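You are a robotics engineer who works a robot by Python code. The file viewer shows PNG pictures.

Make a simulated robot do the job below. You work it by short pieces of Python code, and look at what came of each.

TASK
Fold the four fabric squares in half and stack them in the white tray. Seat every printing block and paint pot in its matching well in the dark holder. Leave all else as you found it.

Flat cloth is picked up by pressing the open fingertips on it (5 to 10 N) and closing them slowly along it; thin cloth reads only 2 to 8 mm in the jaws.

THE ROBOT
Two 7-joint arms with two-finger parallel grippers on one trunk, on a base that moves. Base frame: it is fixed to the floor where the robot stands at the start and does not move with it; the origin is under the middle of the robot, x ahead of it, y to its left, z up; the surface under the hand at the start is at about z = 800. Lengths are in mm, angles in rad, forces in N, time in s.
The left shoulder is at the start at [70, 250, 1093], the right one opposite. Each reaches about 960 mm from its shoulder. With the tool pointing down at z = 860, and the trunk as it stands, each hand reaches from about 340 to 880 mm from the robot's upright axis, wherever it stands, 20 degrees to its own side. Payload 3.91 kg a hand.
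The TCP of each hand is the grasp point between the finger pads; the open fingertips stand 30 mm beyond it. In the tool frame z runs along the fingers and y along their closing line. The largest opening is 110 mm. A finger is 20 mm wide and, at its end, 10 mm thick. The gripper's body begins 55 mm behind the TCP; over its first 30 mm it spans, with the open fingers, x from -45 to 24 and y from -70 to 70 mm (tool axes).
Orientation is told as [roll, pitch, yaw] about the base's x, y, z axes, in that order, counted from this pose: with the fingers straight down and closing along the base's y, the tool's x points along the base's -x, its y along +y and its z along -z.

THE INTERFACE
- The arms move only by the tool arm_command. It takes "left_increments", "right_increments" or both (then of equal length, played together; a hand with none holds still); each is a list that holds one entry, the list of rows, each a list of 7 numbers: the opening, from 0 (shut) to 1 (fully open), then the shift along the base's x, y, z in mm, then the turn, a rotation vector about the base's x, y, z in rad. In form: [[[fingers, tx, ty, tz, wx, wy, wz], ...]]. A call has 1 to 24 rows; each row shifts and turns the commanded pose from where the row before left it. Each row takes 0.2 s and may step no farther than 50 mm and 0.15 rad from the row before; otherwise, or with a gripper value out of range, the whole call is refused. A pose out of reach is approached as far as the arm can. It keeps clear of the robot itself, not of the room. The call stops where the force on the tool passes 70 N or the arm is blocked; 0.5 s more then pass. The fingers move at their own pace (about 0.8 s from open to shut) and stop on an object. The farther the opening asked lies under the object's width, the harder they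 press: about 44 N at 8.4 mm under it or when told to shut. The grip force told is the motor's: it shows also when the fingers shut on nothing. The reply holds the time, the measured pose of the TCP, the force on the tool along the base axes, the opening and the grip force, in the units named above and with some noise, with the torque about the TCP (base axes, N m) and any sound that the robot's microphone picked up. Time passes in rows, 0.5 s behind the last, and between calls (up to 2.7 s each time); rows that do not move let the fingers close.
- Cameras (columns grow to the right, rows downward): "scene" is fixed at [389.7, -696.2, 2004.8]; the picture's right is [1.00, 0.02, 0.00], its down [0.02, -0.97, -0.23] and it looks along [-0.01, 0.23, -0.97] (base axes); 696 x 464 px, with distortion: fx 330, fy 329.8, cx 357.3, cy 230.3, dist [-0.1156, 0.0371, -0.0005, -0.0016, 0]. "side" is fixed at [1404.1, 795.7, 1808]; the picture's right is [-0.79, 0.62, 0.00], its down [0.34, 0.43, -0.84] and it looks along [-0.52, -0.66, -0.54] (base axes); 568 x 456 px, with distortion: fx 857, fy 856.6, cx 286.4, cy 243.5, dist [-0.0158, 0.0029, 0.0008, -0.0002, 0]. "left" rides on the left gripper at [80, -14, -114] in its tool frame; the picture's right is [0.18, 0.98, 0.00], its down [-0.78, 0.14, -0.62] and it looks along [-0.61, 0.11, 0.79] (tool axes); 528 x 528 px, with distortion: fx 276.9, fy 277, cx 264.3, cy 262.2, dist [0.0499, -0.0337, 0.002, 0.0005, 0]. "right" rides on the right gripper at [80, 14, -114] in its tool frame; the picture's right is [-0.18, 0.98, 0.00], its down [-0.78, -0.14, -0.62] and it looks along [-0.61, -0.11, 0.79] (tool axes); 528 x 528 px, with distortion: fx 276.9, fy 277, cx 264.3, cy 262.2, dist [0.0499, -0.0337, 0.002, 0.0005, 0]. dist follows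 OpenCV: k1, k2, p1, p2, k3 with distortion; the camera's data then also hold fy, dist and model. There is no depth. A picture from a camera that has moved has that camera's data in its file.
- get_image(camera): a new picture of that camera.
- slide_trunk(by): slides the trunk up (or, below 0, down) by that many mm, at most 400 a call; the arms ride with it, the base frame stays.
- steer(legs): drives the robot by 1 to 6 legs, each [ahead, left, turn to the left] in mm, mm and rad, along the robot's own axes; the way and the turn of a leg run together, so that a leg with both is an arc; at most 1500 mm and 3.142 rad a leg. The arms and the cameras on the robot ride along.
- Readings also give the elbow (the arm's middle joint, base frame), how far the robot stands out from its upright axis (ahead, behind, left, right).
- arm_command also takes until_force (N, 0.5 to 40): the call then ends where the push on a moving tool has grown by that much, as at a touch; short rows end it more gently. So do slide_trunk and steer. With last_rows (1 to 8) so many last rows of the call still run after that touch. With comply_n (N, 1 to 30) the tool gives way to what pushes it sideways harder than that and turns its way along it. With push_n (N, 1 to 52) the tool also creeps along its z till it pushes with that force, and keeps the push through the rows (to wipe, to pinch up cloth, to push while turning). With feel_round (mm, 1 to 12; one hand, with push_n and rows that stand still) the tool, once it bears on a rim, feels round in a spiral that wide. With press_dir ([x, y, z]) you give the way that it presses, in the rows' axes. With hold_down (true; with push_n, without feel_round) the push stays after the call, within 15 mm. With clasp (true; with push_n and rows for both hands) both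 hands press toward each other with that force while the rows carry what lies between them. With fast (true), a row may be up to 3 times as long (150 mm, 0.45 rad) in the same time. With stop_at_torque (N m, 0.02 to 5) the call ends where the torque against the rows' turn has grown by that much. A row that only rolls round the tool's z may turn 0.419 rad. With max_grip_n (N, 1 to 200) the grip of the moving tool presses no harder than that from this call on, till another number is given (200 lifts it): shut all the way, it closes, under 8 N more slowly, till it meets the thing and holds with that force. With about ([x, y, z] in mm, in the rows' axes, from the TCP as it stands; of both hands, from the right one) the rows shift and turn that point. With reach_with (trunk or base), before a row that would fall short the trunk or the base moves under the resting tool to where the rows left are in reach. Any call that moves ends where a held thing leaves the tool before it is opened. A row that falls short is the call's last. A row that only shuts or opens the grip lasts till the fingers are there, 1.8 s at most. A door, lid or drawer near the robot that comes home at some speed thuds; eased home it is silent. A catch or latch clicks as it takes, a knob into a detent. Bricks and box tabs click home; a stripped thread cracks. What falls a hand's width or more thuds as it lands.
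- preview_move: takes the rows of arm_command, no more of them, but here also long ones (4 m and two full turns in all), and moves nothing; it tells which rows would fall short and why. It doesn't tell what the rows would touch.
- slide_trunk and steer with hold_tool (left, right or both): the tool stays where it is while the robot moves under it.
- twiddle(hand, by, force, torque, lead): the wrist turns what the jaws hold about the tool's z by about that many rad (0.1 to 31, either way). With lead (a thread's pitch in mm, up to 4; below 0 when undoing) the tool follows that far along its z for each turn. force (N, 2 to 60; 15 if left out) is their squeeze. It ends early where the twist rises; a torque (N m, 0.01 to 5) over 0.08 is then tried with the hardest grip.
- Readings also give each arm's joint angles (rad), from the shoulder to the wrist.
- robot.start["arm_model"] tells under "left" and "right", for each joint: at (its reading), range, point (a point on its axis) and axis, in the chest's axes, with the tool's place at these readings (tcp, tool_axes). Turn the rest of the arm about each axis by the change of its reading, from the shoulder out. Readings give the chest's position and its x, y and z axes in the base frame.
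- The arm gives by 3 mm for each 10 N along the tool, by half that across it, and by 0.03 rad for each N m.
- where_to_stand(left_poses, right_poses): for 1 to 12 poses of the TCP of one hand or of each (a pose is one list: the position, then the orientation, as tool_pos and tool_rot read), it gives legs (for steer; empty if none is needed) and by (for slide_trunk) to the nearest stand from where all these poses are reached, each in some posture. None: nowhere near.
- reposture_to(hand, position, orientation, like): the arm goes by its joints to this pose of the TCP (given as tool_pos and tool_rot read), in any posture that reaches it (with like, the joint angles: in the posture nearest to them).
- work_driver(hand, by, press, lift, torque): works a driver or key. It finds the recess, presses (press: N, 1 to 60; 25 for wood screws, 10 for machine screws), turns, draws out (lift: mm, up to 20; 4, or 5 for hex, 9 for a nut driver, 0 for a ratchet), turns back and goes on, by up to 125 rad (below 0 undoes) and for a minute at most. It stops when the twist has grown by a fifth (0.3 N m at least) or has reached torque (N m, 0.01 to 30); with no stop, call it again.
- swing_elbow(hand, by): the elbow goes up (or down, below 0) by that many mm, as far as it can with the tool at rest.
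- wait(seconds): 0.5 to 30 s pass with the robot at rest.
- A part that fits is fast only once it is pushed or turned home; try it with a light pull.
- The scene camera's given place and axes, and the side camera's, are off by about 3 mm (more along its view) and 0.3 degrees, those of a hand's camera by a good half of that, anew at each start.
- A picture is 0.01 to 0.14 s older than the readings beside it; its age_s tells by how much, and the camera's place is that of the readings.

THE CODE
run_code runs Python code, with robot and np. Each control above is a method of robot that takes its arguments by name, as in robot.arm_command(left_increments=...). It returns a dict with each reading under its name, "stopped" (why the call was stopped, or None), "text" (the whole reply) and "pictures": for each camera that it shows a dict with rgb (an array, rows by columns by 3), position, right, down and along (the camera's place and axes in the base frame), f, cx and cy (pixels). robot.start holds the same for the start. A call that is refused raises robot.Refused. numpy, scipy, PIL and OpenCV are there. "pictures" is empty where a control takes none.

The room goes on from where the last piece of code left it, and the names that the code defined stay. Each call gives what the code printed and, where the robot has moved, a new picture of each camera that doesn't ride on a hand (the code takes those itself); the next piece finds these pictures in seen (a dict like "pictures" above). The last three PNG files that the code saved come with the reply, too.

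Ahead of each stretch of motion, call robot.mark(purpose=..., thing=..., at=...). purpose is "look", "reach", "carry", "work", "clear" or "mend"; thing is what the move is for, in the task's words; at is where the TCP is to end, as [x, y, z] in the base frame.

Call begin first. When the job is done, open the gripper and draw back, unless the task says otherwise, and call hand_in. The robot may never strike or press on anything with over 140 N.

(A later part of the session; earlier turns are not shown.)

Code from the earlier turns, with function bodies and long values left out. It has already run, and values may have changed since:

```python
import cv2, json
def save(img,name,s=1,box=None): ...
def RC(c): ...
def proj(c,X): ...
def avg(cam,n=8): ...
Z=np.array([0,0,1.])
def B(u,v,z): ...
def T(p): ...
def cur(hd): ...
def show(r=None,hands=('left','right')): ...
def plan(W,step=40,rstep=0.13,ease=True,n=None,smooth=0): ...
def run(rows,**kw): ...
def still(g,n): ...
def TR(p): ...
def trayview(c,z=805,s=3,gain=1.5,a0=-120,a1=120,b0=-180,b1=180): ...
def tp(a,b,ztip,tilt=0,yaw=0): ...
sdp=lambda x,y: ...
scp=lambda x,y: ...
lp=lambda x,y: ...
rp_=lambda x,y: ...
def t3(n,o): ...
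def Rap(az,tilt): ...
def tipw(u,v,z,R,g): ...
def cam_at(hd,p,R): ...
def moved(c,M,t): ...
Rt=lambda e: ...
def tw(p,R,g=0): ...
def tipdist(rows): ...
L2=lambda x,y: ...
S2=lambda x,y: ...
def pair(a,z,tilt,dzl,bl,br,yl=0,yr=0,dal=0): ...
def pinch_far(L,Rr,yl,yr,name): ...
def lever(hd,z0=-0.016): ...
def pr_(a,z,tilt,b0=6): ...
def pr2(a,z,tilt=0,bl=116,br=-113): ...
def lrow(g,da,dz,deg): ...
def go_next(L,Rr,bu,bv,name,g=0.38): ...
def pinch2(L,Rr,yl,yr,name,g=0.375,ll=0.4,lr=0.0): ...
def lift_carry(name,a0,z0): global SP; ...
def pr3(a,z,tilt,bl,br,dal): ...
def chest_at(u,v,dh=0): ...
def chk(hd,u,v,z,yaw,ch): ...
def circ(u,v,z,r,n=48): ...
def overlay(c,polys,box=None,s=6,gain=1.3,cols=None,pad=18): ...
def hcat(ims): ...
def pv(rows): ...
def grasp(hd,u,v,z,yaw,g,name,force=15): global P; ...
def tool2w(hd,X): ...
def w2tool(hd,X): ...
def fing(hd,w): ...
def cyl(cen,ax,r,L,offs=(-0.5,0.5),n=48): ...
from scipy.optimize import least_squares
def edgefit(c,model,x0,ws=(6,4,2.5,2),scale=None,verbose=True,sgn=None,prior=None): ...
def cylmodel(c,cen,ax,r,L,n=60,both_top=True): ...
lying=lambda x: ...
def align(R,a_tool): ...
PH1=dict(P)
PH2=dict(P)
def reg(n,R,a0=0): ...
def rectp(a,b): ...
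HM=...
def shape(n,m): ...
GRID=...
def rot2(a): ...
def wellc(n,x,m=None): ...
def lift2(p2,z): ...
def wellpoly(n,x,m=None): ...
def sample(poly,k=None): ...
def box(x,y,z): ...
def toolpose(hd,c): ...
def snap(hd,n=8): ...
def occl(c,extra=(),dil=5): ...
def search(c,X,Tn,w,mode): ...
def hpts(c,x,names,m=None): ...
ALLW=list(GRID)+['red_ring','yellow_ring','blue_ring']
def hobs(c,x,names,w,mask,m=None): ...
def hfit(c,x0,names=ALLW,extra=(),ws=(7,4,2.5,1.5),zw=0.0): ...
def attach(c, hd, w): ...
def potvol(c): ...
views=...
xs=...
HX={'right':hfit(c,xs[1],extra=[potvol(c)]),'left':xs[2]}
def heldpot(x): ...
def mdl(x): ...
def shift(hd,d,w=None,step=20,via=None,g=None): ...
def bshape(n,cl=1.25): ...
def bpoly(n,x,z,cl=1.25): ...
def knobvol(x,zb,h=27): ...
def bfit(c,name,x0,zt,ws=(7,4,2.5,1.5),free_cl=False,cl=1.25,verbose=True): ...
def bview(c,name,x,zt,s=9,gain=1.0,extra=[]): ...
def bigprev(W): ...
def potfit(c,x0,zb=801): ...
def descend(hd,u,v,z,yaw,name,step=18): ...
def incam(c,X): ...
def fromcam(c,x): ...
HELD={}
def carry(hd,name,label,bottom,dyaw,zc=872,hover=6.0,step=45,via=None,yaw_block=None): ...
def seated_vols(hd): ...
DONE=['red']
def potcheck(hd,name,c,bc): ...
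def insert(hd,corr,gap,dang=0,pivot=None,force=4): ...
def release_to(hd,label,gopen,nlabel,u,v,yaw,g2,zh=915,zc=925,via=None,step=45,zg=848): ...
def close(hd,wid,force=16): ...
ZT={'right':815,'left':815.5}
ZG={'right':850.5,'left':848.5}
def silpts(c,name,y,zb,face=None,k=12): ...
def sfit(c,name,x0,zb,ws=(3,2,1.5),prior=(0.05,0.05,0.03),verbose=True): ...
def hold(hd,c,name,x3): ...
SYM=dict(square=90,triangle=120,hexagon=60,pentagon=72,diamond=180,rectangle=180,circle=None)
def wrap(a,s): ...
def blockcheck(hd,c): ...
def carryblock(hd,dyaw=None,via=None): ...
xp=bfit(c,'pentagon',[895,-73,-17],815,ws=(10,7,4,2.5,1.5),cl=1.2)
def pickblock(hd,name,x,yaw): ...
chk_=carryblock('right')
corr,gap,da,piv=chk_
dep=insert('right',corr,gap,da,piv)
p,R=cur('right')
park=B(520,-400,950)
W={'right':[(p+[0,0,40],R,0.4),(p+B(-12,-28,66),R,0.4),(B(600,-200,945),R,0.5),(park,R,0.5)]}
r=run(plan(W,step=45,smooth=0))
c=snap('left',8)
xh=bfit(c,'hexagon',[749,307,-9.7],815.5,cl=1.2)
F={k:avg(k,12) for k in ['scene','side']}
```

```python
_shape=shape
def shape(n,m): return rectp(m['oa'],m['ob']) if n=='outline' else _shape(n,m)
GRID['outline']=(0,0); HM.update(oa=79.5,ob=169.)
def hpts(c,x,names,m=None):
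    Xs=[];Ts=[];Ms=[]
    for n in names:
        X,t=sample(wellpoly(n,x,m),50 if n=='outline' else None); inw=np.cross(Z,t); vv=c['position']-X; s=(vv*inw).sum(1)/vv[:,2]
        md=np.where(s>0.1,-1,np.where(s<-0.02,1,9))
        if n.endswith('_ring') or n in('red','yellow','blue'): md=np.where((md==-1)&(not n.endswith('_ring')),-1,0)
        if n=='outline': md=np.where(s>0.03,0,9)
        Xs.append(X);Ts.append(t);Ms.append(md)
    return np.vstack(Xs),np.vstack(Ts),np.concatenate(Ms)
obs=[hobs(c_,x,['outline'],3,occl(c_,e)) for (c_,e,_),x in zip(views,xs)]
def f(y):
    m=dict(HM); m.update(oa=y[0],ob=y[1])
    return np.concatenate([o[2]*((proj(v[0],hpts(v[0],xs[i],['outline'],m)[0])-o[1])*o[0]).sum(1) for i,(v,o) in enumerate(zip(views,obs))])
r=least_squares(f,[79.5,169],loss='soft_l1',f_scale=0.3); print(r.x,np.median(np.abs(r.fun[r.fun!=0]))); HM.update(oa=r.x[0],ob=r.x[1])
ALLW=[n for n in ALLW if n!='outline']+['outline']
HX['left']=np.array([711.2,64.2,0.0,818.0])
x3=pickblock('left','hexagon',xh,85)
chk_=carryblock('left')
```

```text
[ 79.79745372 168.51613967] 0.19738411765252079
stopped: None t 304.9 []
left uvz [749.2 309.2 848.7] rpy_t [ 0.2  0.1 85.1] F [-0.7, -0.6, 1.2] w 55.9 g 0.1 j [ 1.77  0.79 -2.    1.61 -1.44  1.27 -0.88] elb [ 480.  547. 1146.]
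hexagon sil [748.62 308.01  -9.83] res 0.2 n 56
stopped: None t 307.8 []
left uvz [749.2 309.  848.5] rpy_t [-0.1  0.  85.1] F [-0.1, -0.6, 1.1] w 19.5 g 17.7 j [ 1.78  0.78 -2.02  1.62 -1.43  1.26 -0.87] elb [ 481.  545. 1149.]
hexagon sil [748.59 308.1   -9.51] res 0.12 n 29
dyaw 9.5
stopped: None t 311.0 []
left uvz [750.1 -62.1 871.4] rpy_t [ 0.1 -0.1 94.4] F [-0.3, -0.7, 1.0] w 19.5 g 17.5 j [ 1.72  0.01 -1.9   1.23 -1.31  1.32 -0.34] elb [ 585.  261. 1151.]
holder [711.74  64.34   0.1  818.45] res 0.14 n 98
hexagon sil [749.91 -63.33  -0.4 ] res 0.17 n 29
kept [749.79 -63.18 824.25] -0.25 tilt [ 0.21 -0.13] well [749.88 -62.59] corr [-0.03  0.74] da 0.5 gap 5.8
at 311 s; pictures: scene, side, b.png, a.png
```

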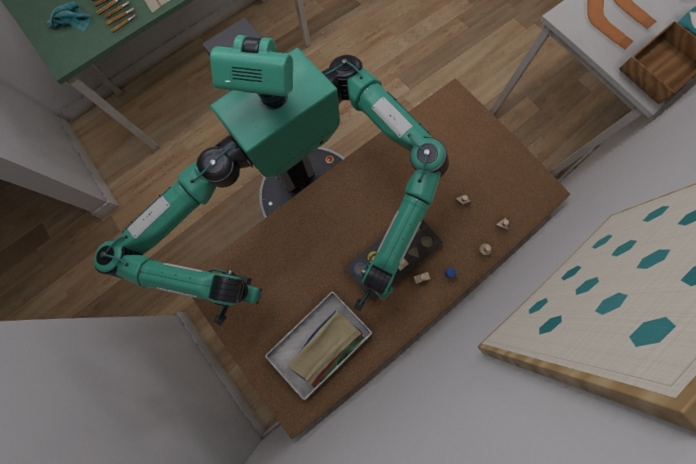

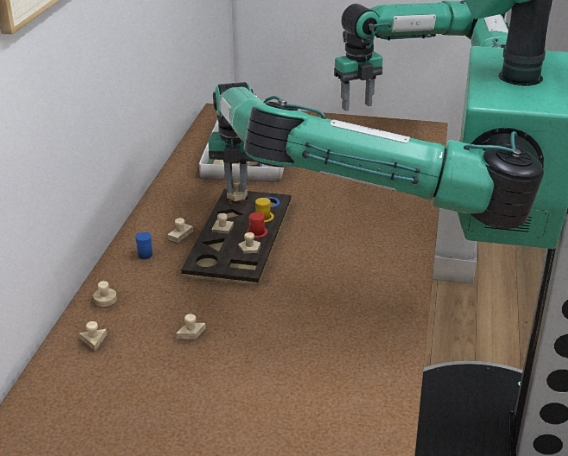

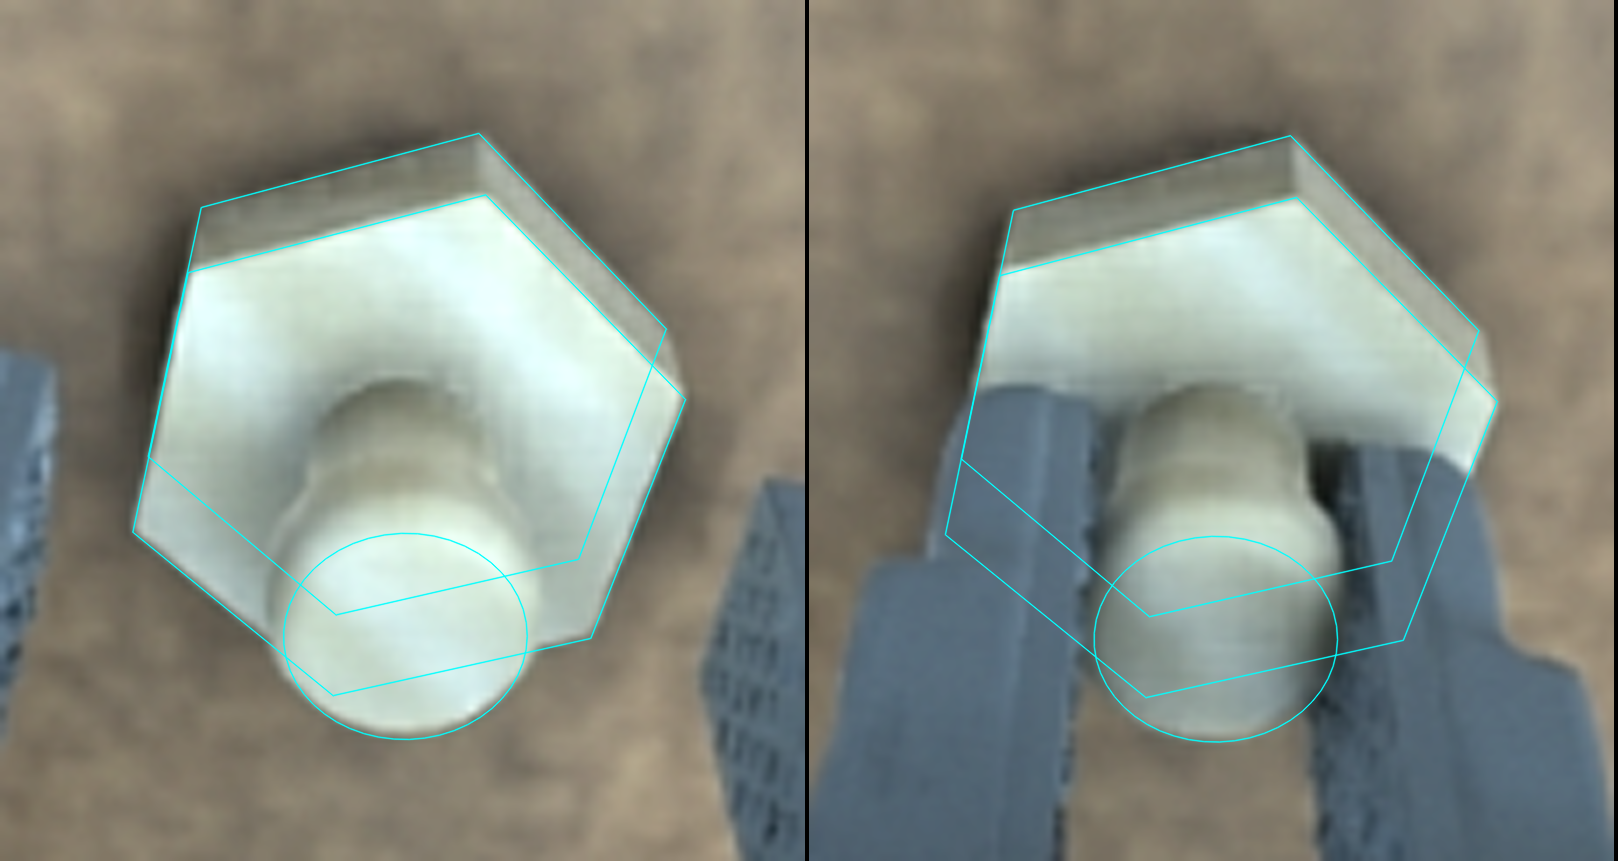

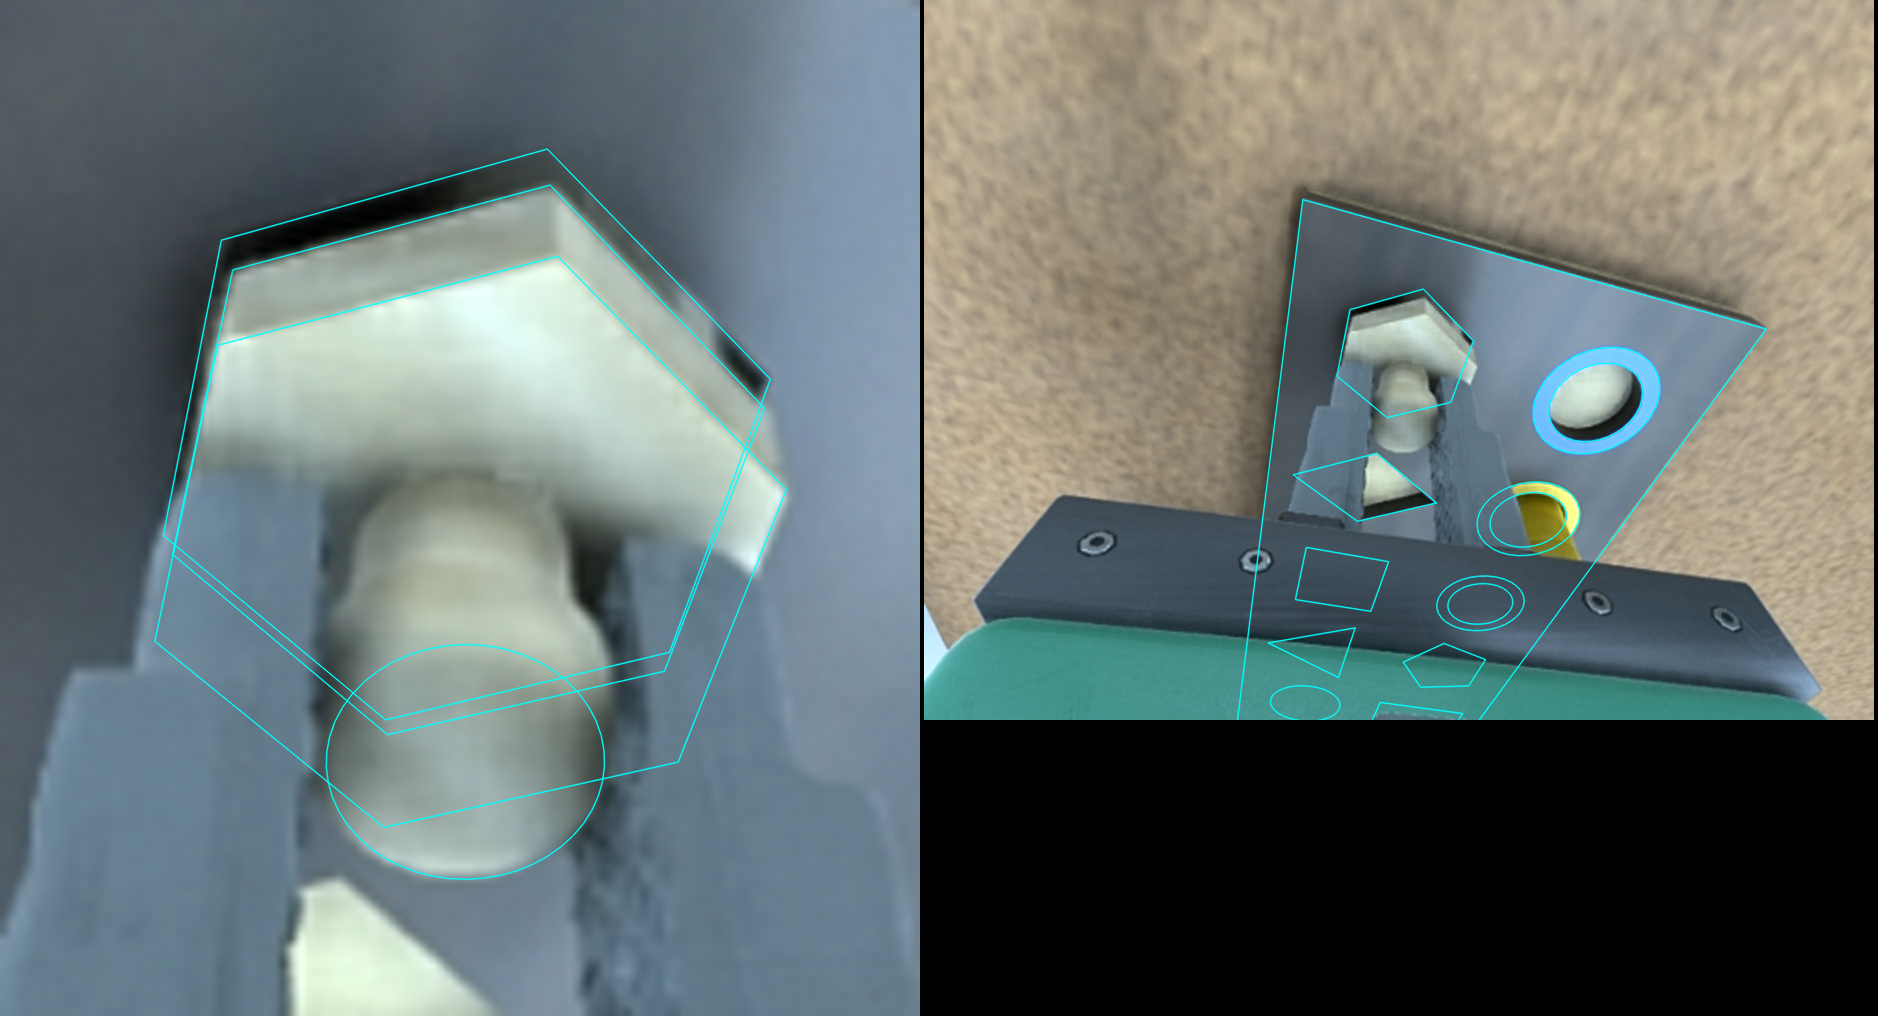

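```python
corr,gap,da,piv=chk_
dep=insert('left',corr,gap,da,piv); assert dep>7.5
DONE.append('hexagon')
c=release_to('left','hexagon printing block',0.4,'blue paint pot',889,173,92,0.64,zh=918,zc=921,zg=851)
bp=edgefit(c,lambda x:cylmodel(c,B(x[0],x[1],801.5+23.65),Z,16.15,47.3),[889,173],ws=(10,7,4,2.5,1.5))
xr_=bfit(c,'rectangle',[838,88,73],815.5,ws=(10,7,4,2.5,1.5),cl=1.2)
save(hcat([overlay(c,cyl(B(*bp,825.15),Z,16.15,47.3),s=6,gain=1.2,pad=40),bview(c,'rectangle',xr_,815.5,s=5)]),'a.png')
```

```text
stopped: stopped in row 7 (left hand): the force on the tool changed by as much as was asked; the commanded pose now lies on the row's line, as far along as the tool got t 313.0 []
left uvz [749.7 -61.4 855.7] rpy_t [-0.1  0.  94.9] F [-0.4, -0.9, 1.1] w 19.5 g 17.6 j [ 1.71  0.01 -1.93  1.23 -1.31  1.28 -0.32] elb [ 586.  261. 1146.]
depth in well 9.9
stopped: None t 316.1 []
left uvz [889.8 173.3 918. ] rpy_t [ 0.2 -0.1 91.8] F [-0.1, -0.3, 1.1] w 71.5 g 0.0 j [ 1.73  0.29 -1.9   0.94 -1.28  1.44 -0.93] elb [ 574.  370. 1153.]
fit [890.49 174.59] med res 0.18 n 130
rectangle [839.49  88.19  69.76   1.18] res 0.15 n 36
at 316 s; pictures: scene, side, a.png
```

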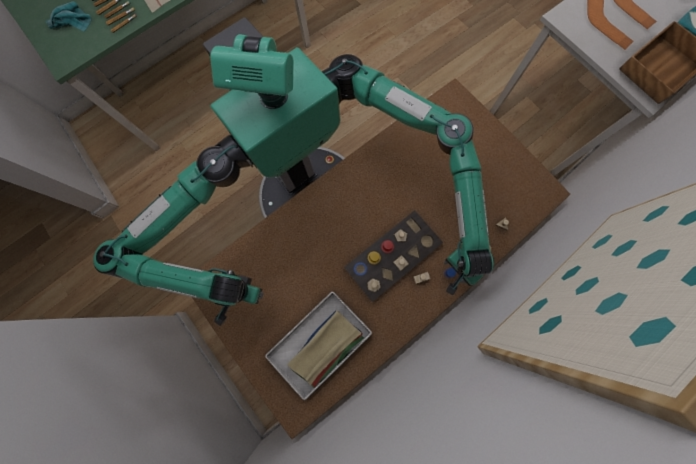

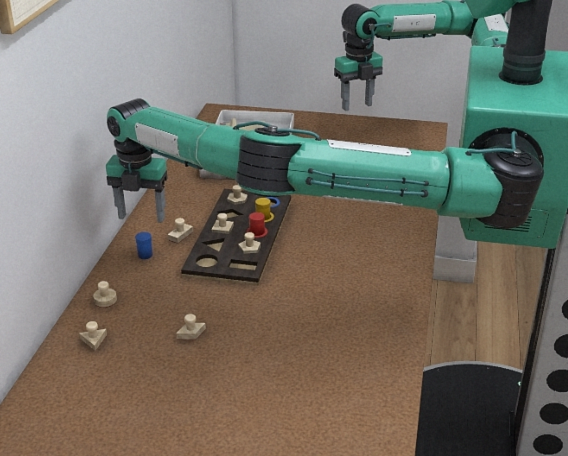

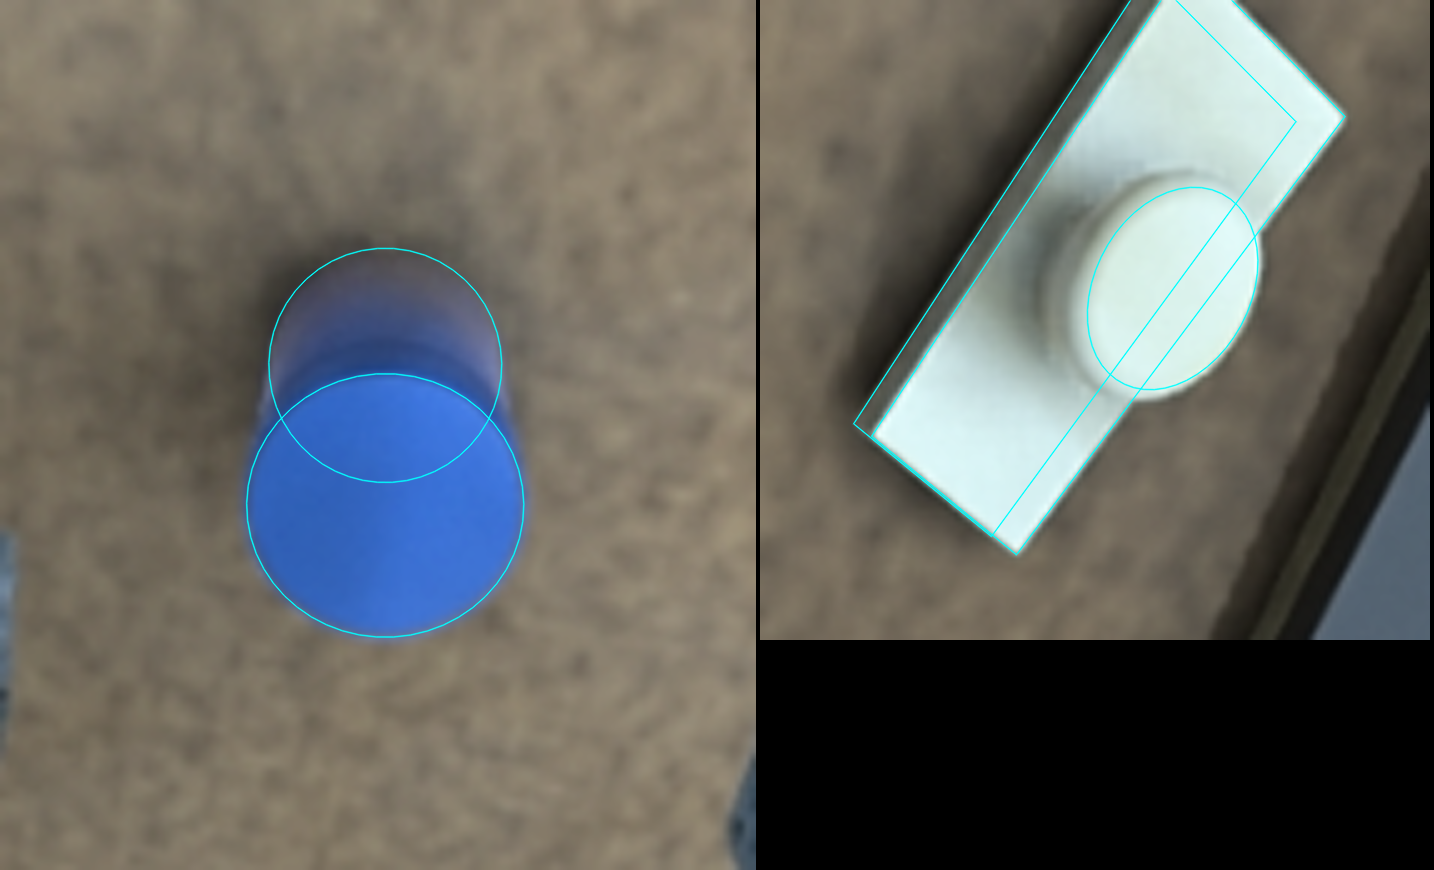

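```python
c=descend('left',bp[0],bp[1],851,92,'blue paint pot')
y2=potfit(c,bp,801.5)
assert np.linalg.norm(y2-T(cur('left')[0])[:2])<3.5
close('left',32)
c=snap('left',8); y3=potfit(c,y2,801.5); save(overlay(c,cyl(B(*y3,825.15),Z,16.15,47.3),s=6,gain=1.3,pad=40),'b.png')
assert np.linalg.norm(y3-y2)<3
bot=B(*y3,801.5); bc=incam(c,bot)
c=carry('left','blue','blue paint pot',bot,0,zc=872)
corr,gap=potcheck('left','blue',c,bc)
```

```text
stopped: None t 317.6 []
left uvz [891.1 174.6 851.2] rpy_t [-0.1  0.2 92.3] F [-0.3, -0.6, 1.3] w 71.5 g 0.1 j [ 1.64  0.28 -1.91  0.92 -1.32  1.35 -0.92] elb [ 578.  368. 1118.]
fit [890.46 174.38] med res 0.22 n 130
stopped: None t 320.9 []
left uvz [891.2 174.4 851.4] rpy_t [ 0.   0.  92.3] F [-0.2, -0.7, 1.0] w 31.7 g 13.4 j [ 1.64  0.28 -1.91  0.92 -1.32  1.35 -0.92] elb [ 578.  367. 1118.]
fit [891.42 173.76] med res 0.26 n 130
stopped: None t 323.6 []
left uvz [673.  -62.7 874. ] rpy_t [ 0.   0.  92.4] F [-0.1, -1.0, 0.7] w 31.7 g 12.5 j [ 1.78  0.07 -1.92  1.51 -1.33  1.26 -0.15] elb [ 581.  283. 1174.]
holder [711.17  64.59   0.18 818.12] res 0.14 n 50
fit [673.07 -62.56   0.01  -0.02] med res 0.21 n 130
kept [673.19 -63.21 823.96] well [673.63 -62.53] corr [0.56 0.03] gap 5.8
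at 324 s; pictures: scene, side, b.png, a.png
```

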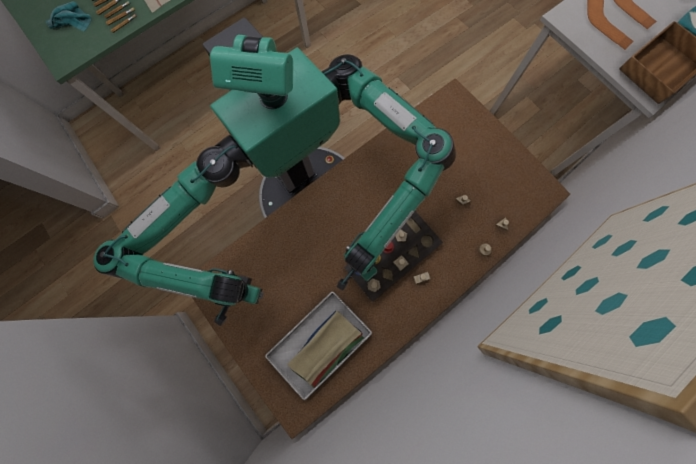

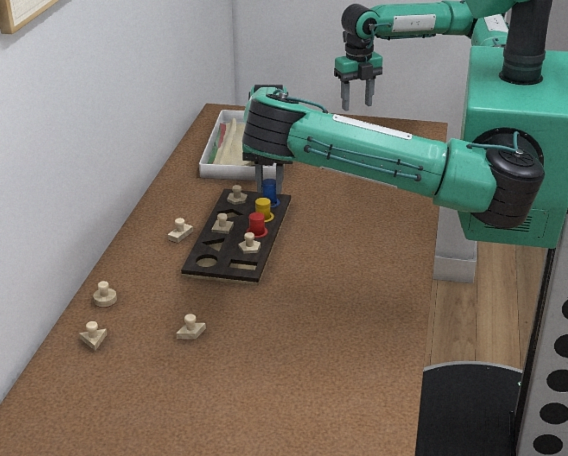

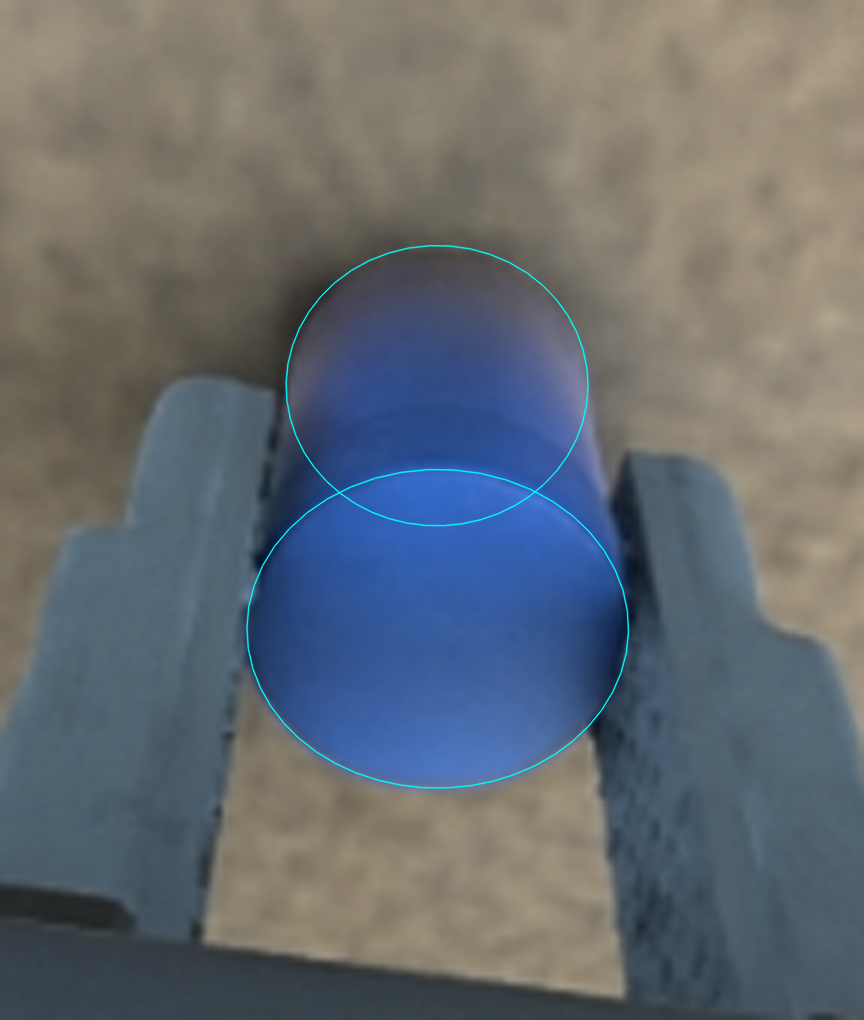

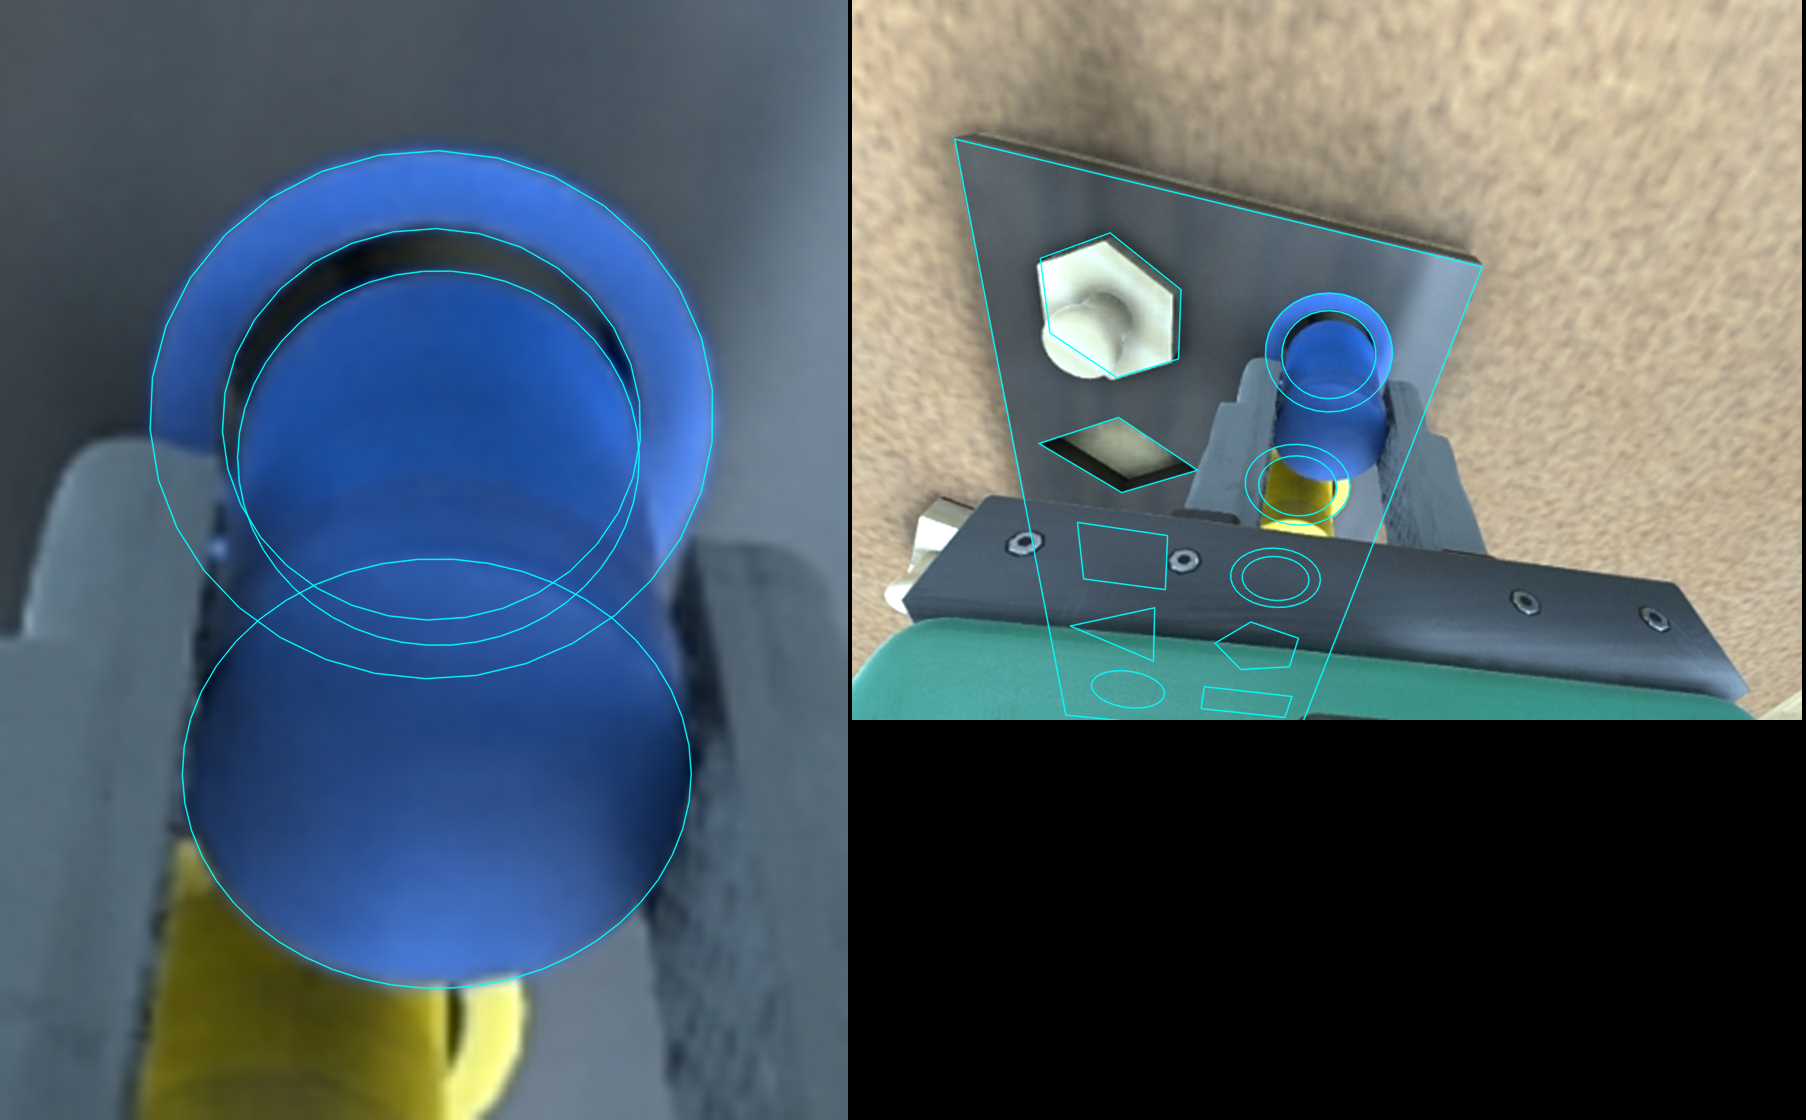

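```python
dep=insert('left',corr*[1,1]+[0,0.2],gap); assert dep>7.5
DONE.append('blue')
c=release_to('left','blue paint pot',0.46,'rectangle printing block',839.5,88.2,130,0.5,zh=905,zc=915,zg=848.5)
xr_=bfit(c,'rectangle',xr_,815.5,ws=(7,4,2.5,1.5),cl=1.2)
save(bview(c,'rectangle',xr_,815.5,s=7),'a.png')
```

```text
stopped: stopped in row 6 (left hand): the force on the tool changed by as much as was asked; the commanded pose now lies on the row's line, as far along as the tool got t 325.4 []
left uvz [673.2 -62.3 859.5] rpy_t [-0.1  0.  92.4] F [-0.3, -1.0, 1.5] w 31.6 g 12.9 j [ 1.76  0.06 -1.93  1.51 -1.35  1.24 -0.15] elb [ 582.  282. 1166.]
depth in well 8.7
stopped: None t 328.1 []
left uvz [839.9  88.8 904.4] rpy_t [  0.    0.3 130.1] F [-0.1, -0.6, 1.2] w 53.6 g 0.0 j [ 1.77  0.22 -1.96  1.12 -1.24  1.35 -0.04] elb [ 576.  346. 1168.]
rectangle [839.74  88.8   69.53   1.19] res 0.15 n 41
at 328 s; pictures: scene, side, a.png
```

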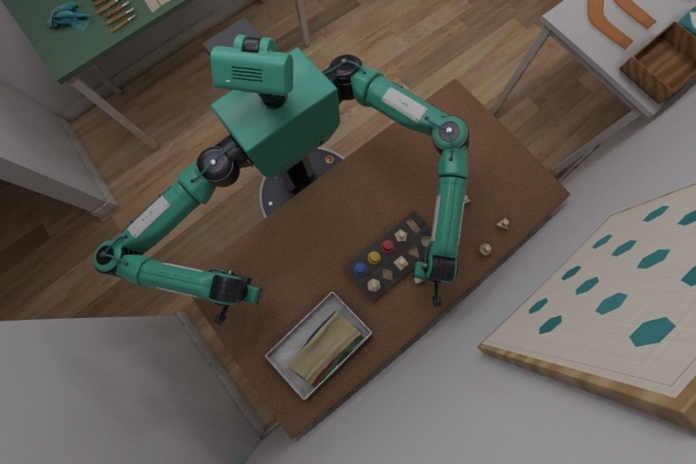

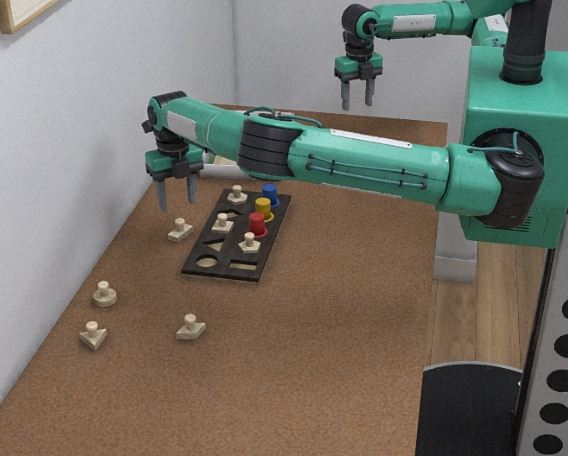

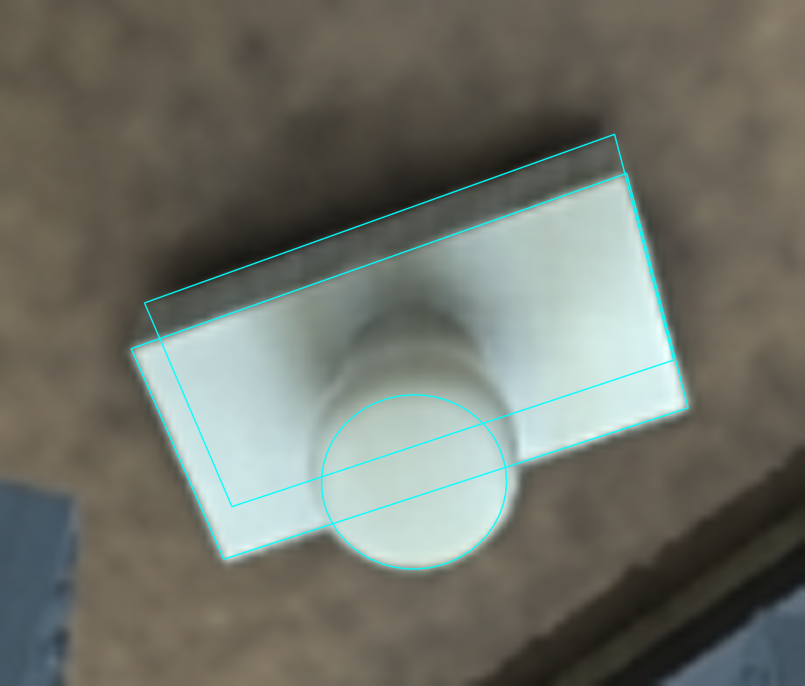

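```python
x3=pickblock('left','rectangle',xr_,130)
chk_=carryblock('left')
```

```text
stopped: None t 329.2 []
left uvz [839.9  88.2 848.7] rpy_t [  0.    0.  129.9] F [0.0, -0.5, 1.3] w 53.6 g 0.1 j [ 1.7   0.21 -1.98  1.11 -1.28  1.29 -0.04] elb [ 581.  342. 1138.]
rectangle sil [839.65  88.63  69.7 ] res 0.09 n 33
stopped: None t 331.7 []
left uvz [840.3  88.6 848.9] rpy_t [  0.   -0.3 129.9] F [-0.3, -0.8, 1.0] w 19.5 g 16.8 j [ 1.7   0.21 -1.98  1.1  -1.28  1.3  -0.04] elb [ 582.  341. 1138.]
rectangle sil [840.52  90.14  69.24] res 0.06 n 18
dyaw -69.1
stopped: None t 334.5 []
left uvz [670.5 191.7 871.3] rpy_t [ 0.1 -0.2 60.5] F [-0.2, -0.8, 1.1] w 19.5 g 16.9 j [ 1.82  0.67 -1.97  1.88 -1.46  1.28 -0.92] elb [ 507.  510. 1167.]
code106:33: RuntimeWarning: invalid value encountered in cast
  for v in vols: cv2.fillConvexPoly(m,cv2.convexHull(np.round(proj(c,v)).astype(np.int32)),1)
holder [710.03  65.82   0.07 817.63] res 0.19 n 89
rectangle sil [670.1  193.53  -0.08] res 0.05 n 16
kept [670.12 193.5  823.74] -0.14 tilt [0.11 0.01] well [671.95 192.78] corr [ 1.85 -0.75] da 0.15 gap 6.1
at 335 s; pictures: scene, side, b.png
```

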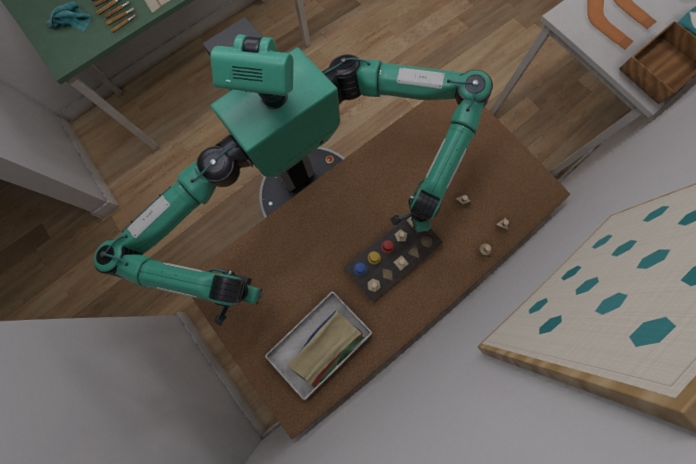

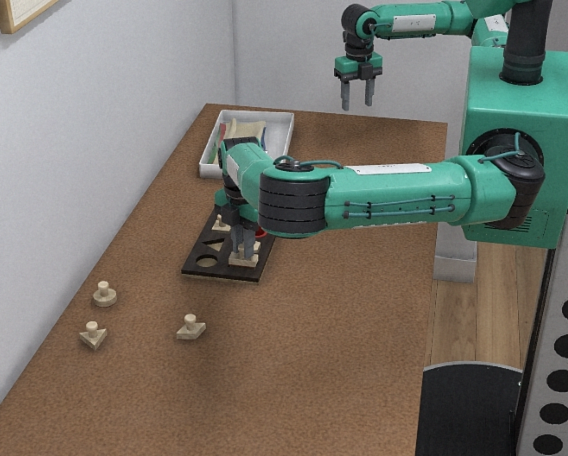

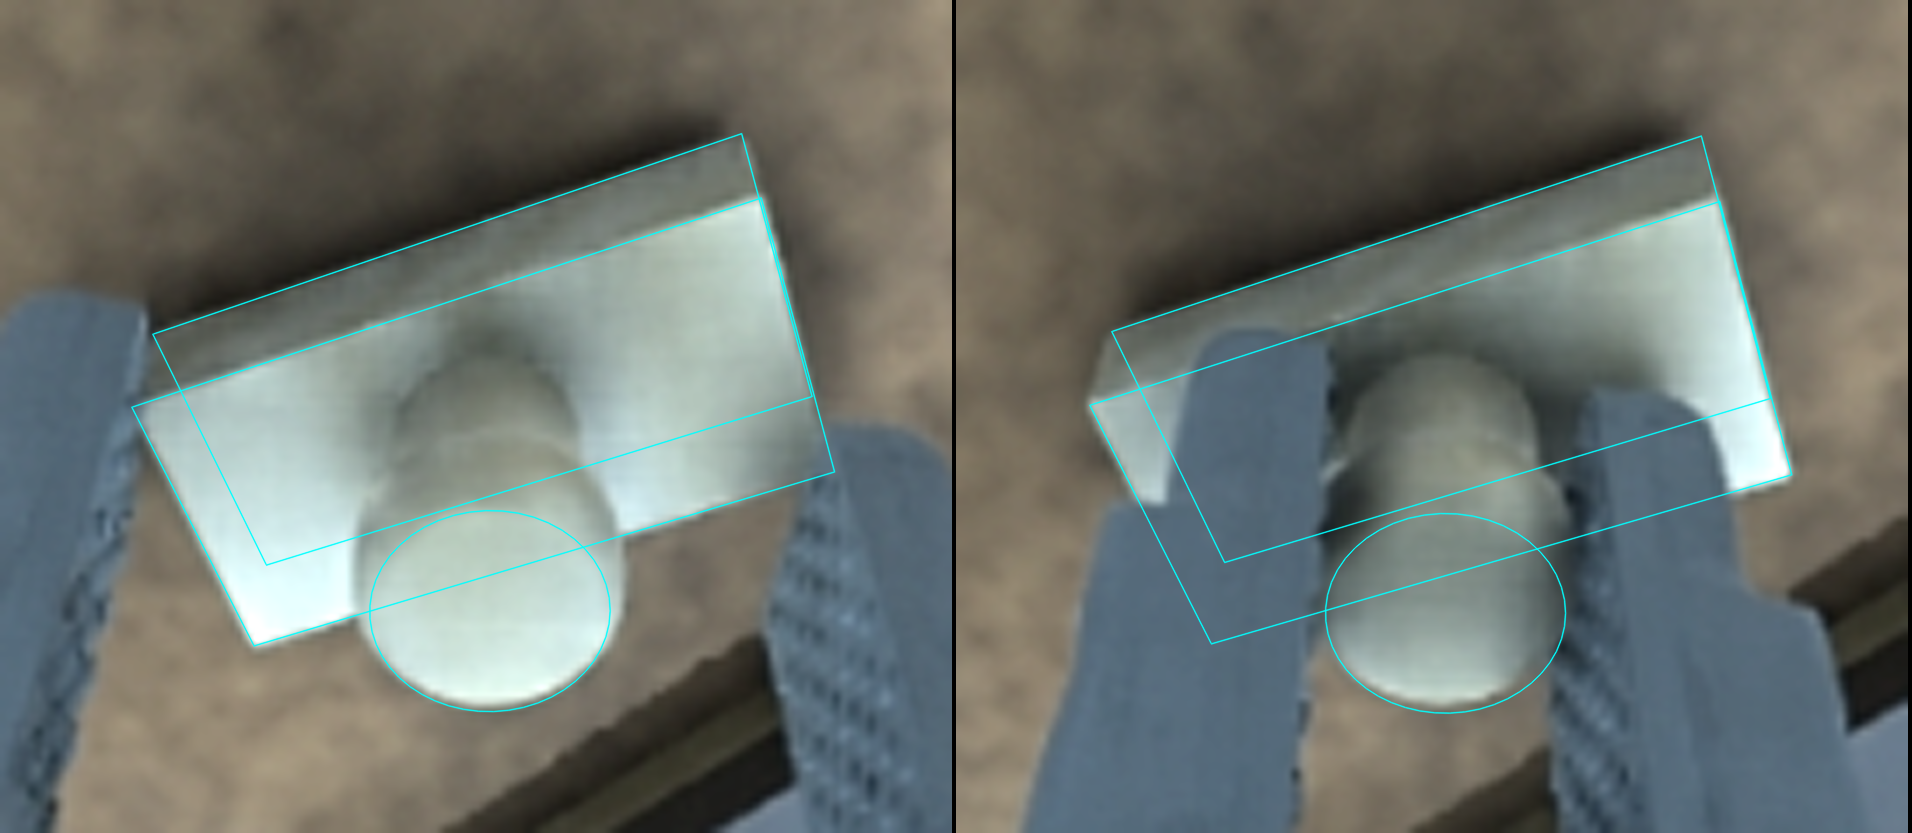

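```python
def inview(c,X,lim=1.45):
    q=incam(c,X); return (q[...,2]>10)&(np.hypot(q[...,0],q[...,1])<lim*np.maximum(q[...,2],1e-6))
def occl(c,extra=(),dil=5):
    m=np.zeros(c['rgb'].shape[:2],np.uint8); p,R=c['_tp']; w=c['_w']/2
    vols=[p+box((-24,24),(-72,72),(-55,-85))@R.T]+[p+box((-10,10),(s*w,s*(w+15.5)),(30,-55))@R.T for s in(1,-1)]
    for v in extra:
        k=inview(c,v)
        if k.sum()>=3: vols.append(v[k])
    for v in vols: cv2.fillConvexPoly(m,cv2.convexHull(np.round(np.clip(proj(c,v),-3000,3000)).astype(np.int32)),1)
    m[335:]=1
    return cv2.dilate(m,np.ones((2*dil+1,2*dil+1),np.uint8))
def hobs(c,x,names,w,mask,m=None):
    X,t,md=hpts(c,x,names,m); p,n,tg,wt=search(c,X,t,w,np.where(md==9,0,md))
    ok=(p>5).all(1)&(p<522).all(1)&(md!=9)&inview(c,X); pi=np.clip(np.round(np.clip(p,-9,999)).astype(int),0,527); ok&=mask[pi[:,1],pi[:,0]]==0
    return np.nan_to_num(n),np.nan_to_num(tg),np.nan_to_num(wt*ok)
def allview(c,x,s=1.8,gain=1.4):
    im=cv2.resize(np.clip(c['rgb'][:400]*float(gain),0,255).astype(np.uint8),None,fx=s,fy=s,interpolation=cv2.INTER_CUBIC)
    for n in ALLW:
        X=sample(wellpoly(n,x),60 if n=='outline' else None)[0]; X=X[inview(c,X)]
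        if len(X):
            for q in proj(c,X): cv2.circle(im,tuple(np.round(((q+0.5)*s-0.5)*16).astype(int)),14,(0,255,255),-1,cv2.LINE_AA,4)
    return im
def blockcheck(hd,c):
    H=HELD[hd]; name=H['name']; b=T(fromcam(c,H['bc'])); d=T(H['dc']@RC(c)); a=np.degrees(np.arctan2(d[1],d[0])); nn=T(H['nc']@RC(c))
    vol=np.vstack([bpoly(name,[b[0],b[1],a],b[2],0.5),bpoly(name,[b[0],b[1],a],b[2]+14,0.5)])
    HX[hd]=hfit(c,HX[hd],names=[n for n in ALLW if n not in DONE and n!=name],extra=[vol,knobvol(b,b[2]+14)]+seated_vols(hd),zw=1)
    x=sfit(c,name,[b[0],b[1],a],b[2],ws=(2,1.5),prior=(0.3,0.3,0.15))
    w=wellc(name,HX[hd]); da=0 if SYM[name] is None else wrap(HX[hd][2]-x[2],SYM[name])
    print('kept',b.round(2),round(a,2),'tilt',np.degrees(nn[:2]).round(2),'well',w.round(2),'corr',(w-x[:2]).round(2),'da',round(da,2),'gap',round(b[2]-HX[hd][3],1))
    save(hcat([bview(c,name,x,b[2]+14,s=8,gain=1.3,extra=[wellpoly(name,HX[hd])]),allview(c,HX[hd],gain=1.2)]),'c.png')
    return w-x[:2],b[2]-HX[hd][3],da,B(x[0],x[1],b[2])
chk_=blockcheck('left',snap('left',10))
```

```text
holder [710.04  65.83   0.07 817.61] res 0.17 n 88
rectangle sil [670.1  193.53  -0.09] res 0.07 n 16
kept [670.12 193.5  823.74] -0.14 tilt [0.11 0.01] well [671.94 192.78] corr [ 1.84 -0.74] da 0.17 gap 6.1
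at 335 s; pictures: none, as the robot has not moved
```

```python
import os
print([(f,os.path.getsize(f)) for f in os.listdir('.') if f.endswith('.png')])
from PIL import Image
im=Image.open('c.png'); print(im.size); im.resize((im.size[0]*3//4,im.size[1]*3//4)).save('d.png')
```

```text
[('a.png', 1263709), ('c.png', 1207216), ('b.png', 933640)]
(2054, 1000)
at 335 s; pictures: d.png
```

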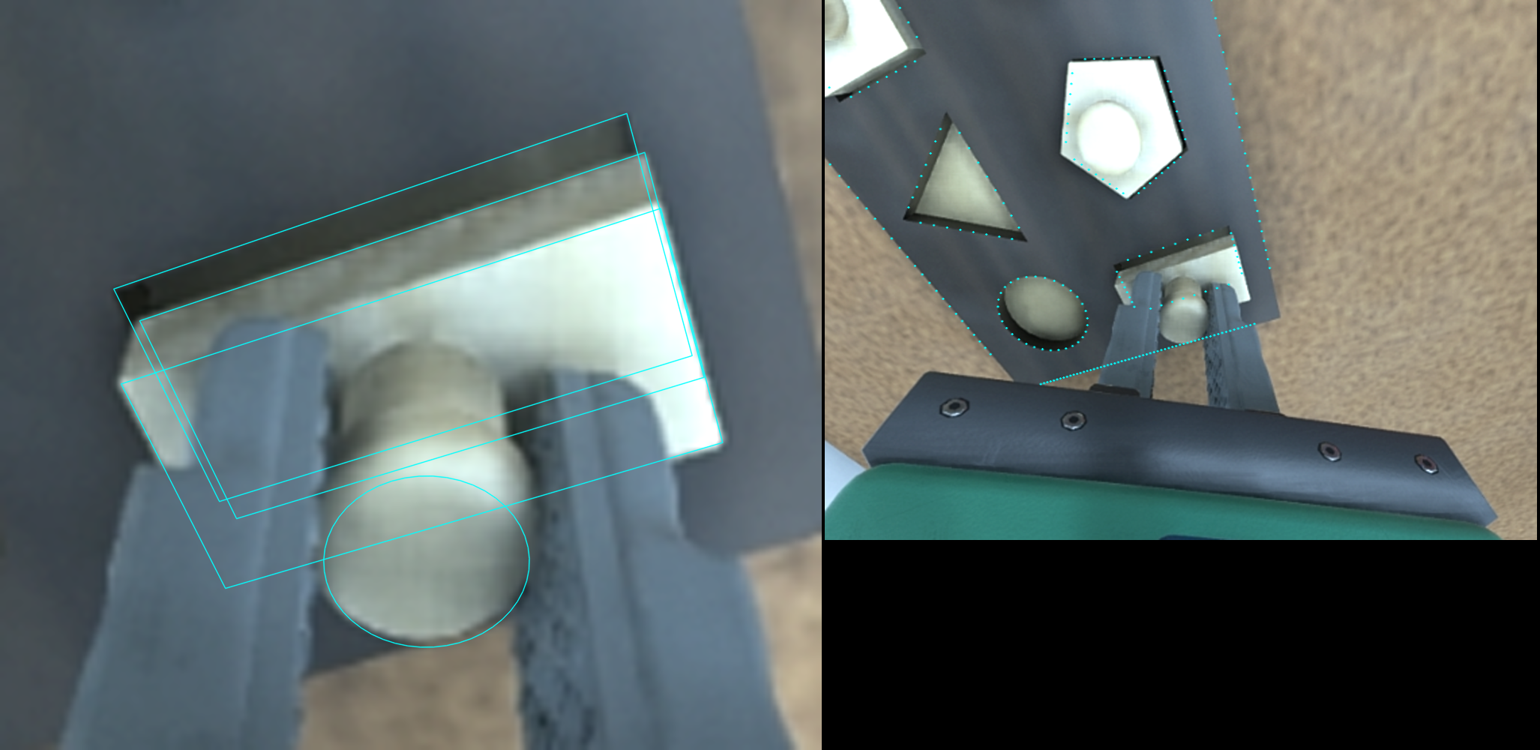

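```python
_save=save
def save(img,name,s=1,box=None):
    if box: img=img[box[1]:box[3],box[0]:box[2]]
    _save(img,name,min(s,1700/max(img.shape[:2])))
xd=bfit(PH2['left'],'diamond',[717,412,48],815.5,ws=(10,7,4,2.5,1.5),cl=1.2)
corr,gap,da,piv=chk_
dep=insert('left',corr,gap,da,piv); assert dep>7.5
DONE.append('rectangle')
c=release_to('left','rectangle printing block',0.4,'diamond printing block',717,412,112,0.5,zh=905,zc=912,zg=848.5)
xd=bfit(c,'diamond',xd,815.5,ws=(10,7,4,2.5,1.5),cl=1.2)
save(bview(c,'diamond',xd,815.5,s=7),'a.png')
```

```text
diamond [718.32 407.73  41.46   1.2 ] res 0.06 n 31
stopped: stopped in row 6 (left hand): the force on the tool changed by as much as was asked; the commanded pose now lies on the row's line, as far along as the tool got t 336.3 []
left uvz [672.7 190.  857.2] rpy_t [ 0.1 -0.2 60.6] F [0.0, -0.3, 0.7] w 19.5 g 17.2 j [ 1.79  0.66 -1.98  1.87 -1.48  1.26 -0.92] elb [ 511.  507. 1160.]
depth in well 8.0
stopped: None t 339.9 []
left uvz [717.4 411.7 904.2] rpy_t [ -0.3   0.1 112.2] F [-0.3, -0.3, 1.1] w 55.2 g 0.1 j [ 1.9   1.02 -2.02  1.69 -1.42  1.38 -0.56] elb [ 405.  608. 1160.]
diamond [718.67 407.88  41.58   1.2 ] res 0.11 n 37
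at 340 s; pictures: scene, side, a.png
```

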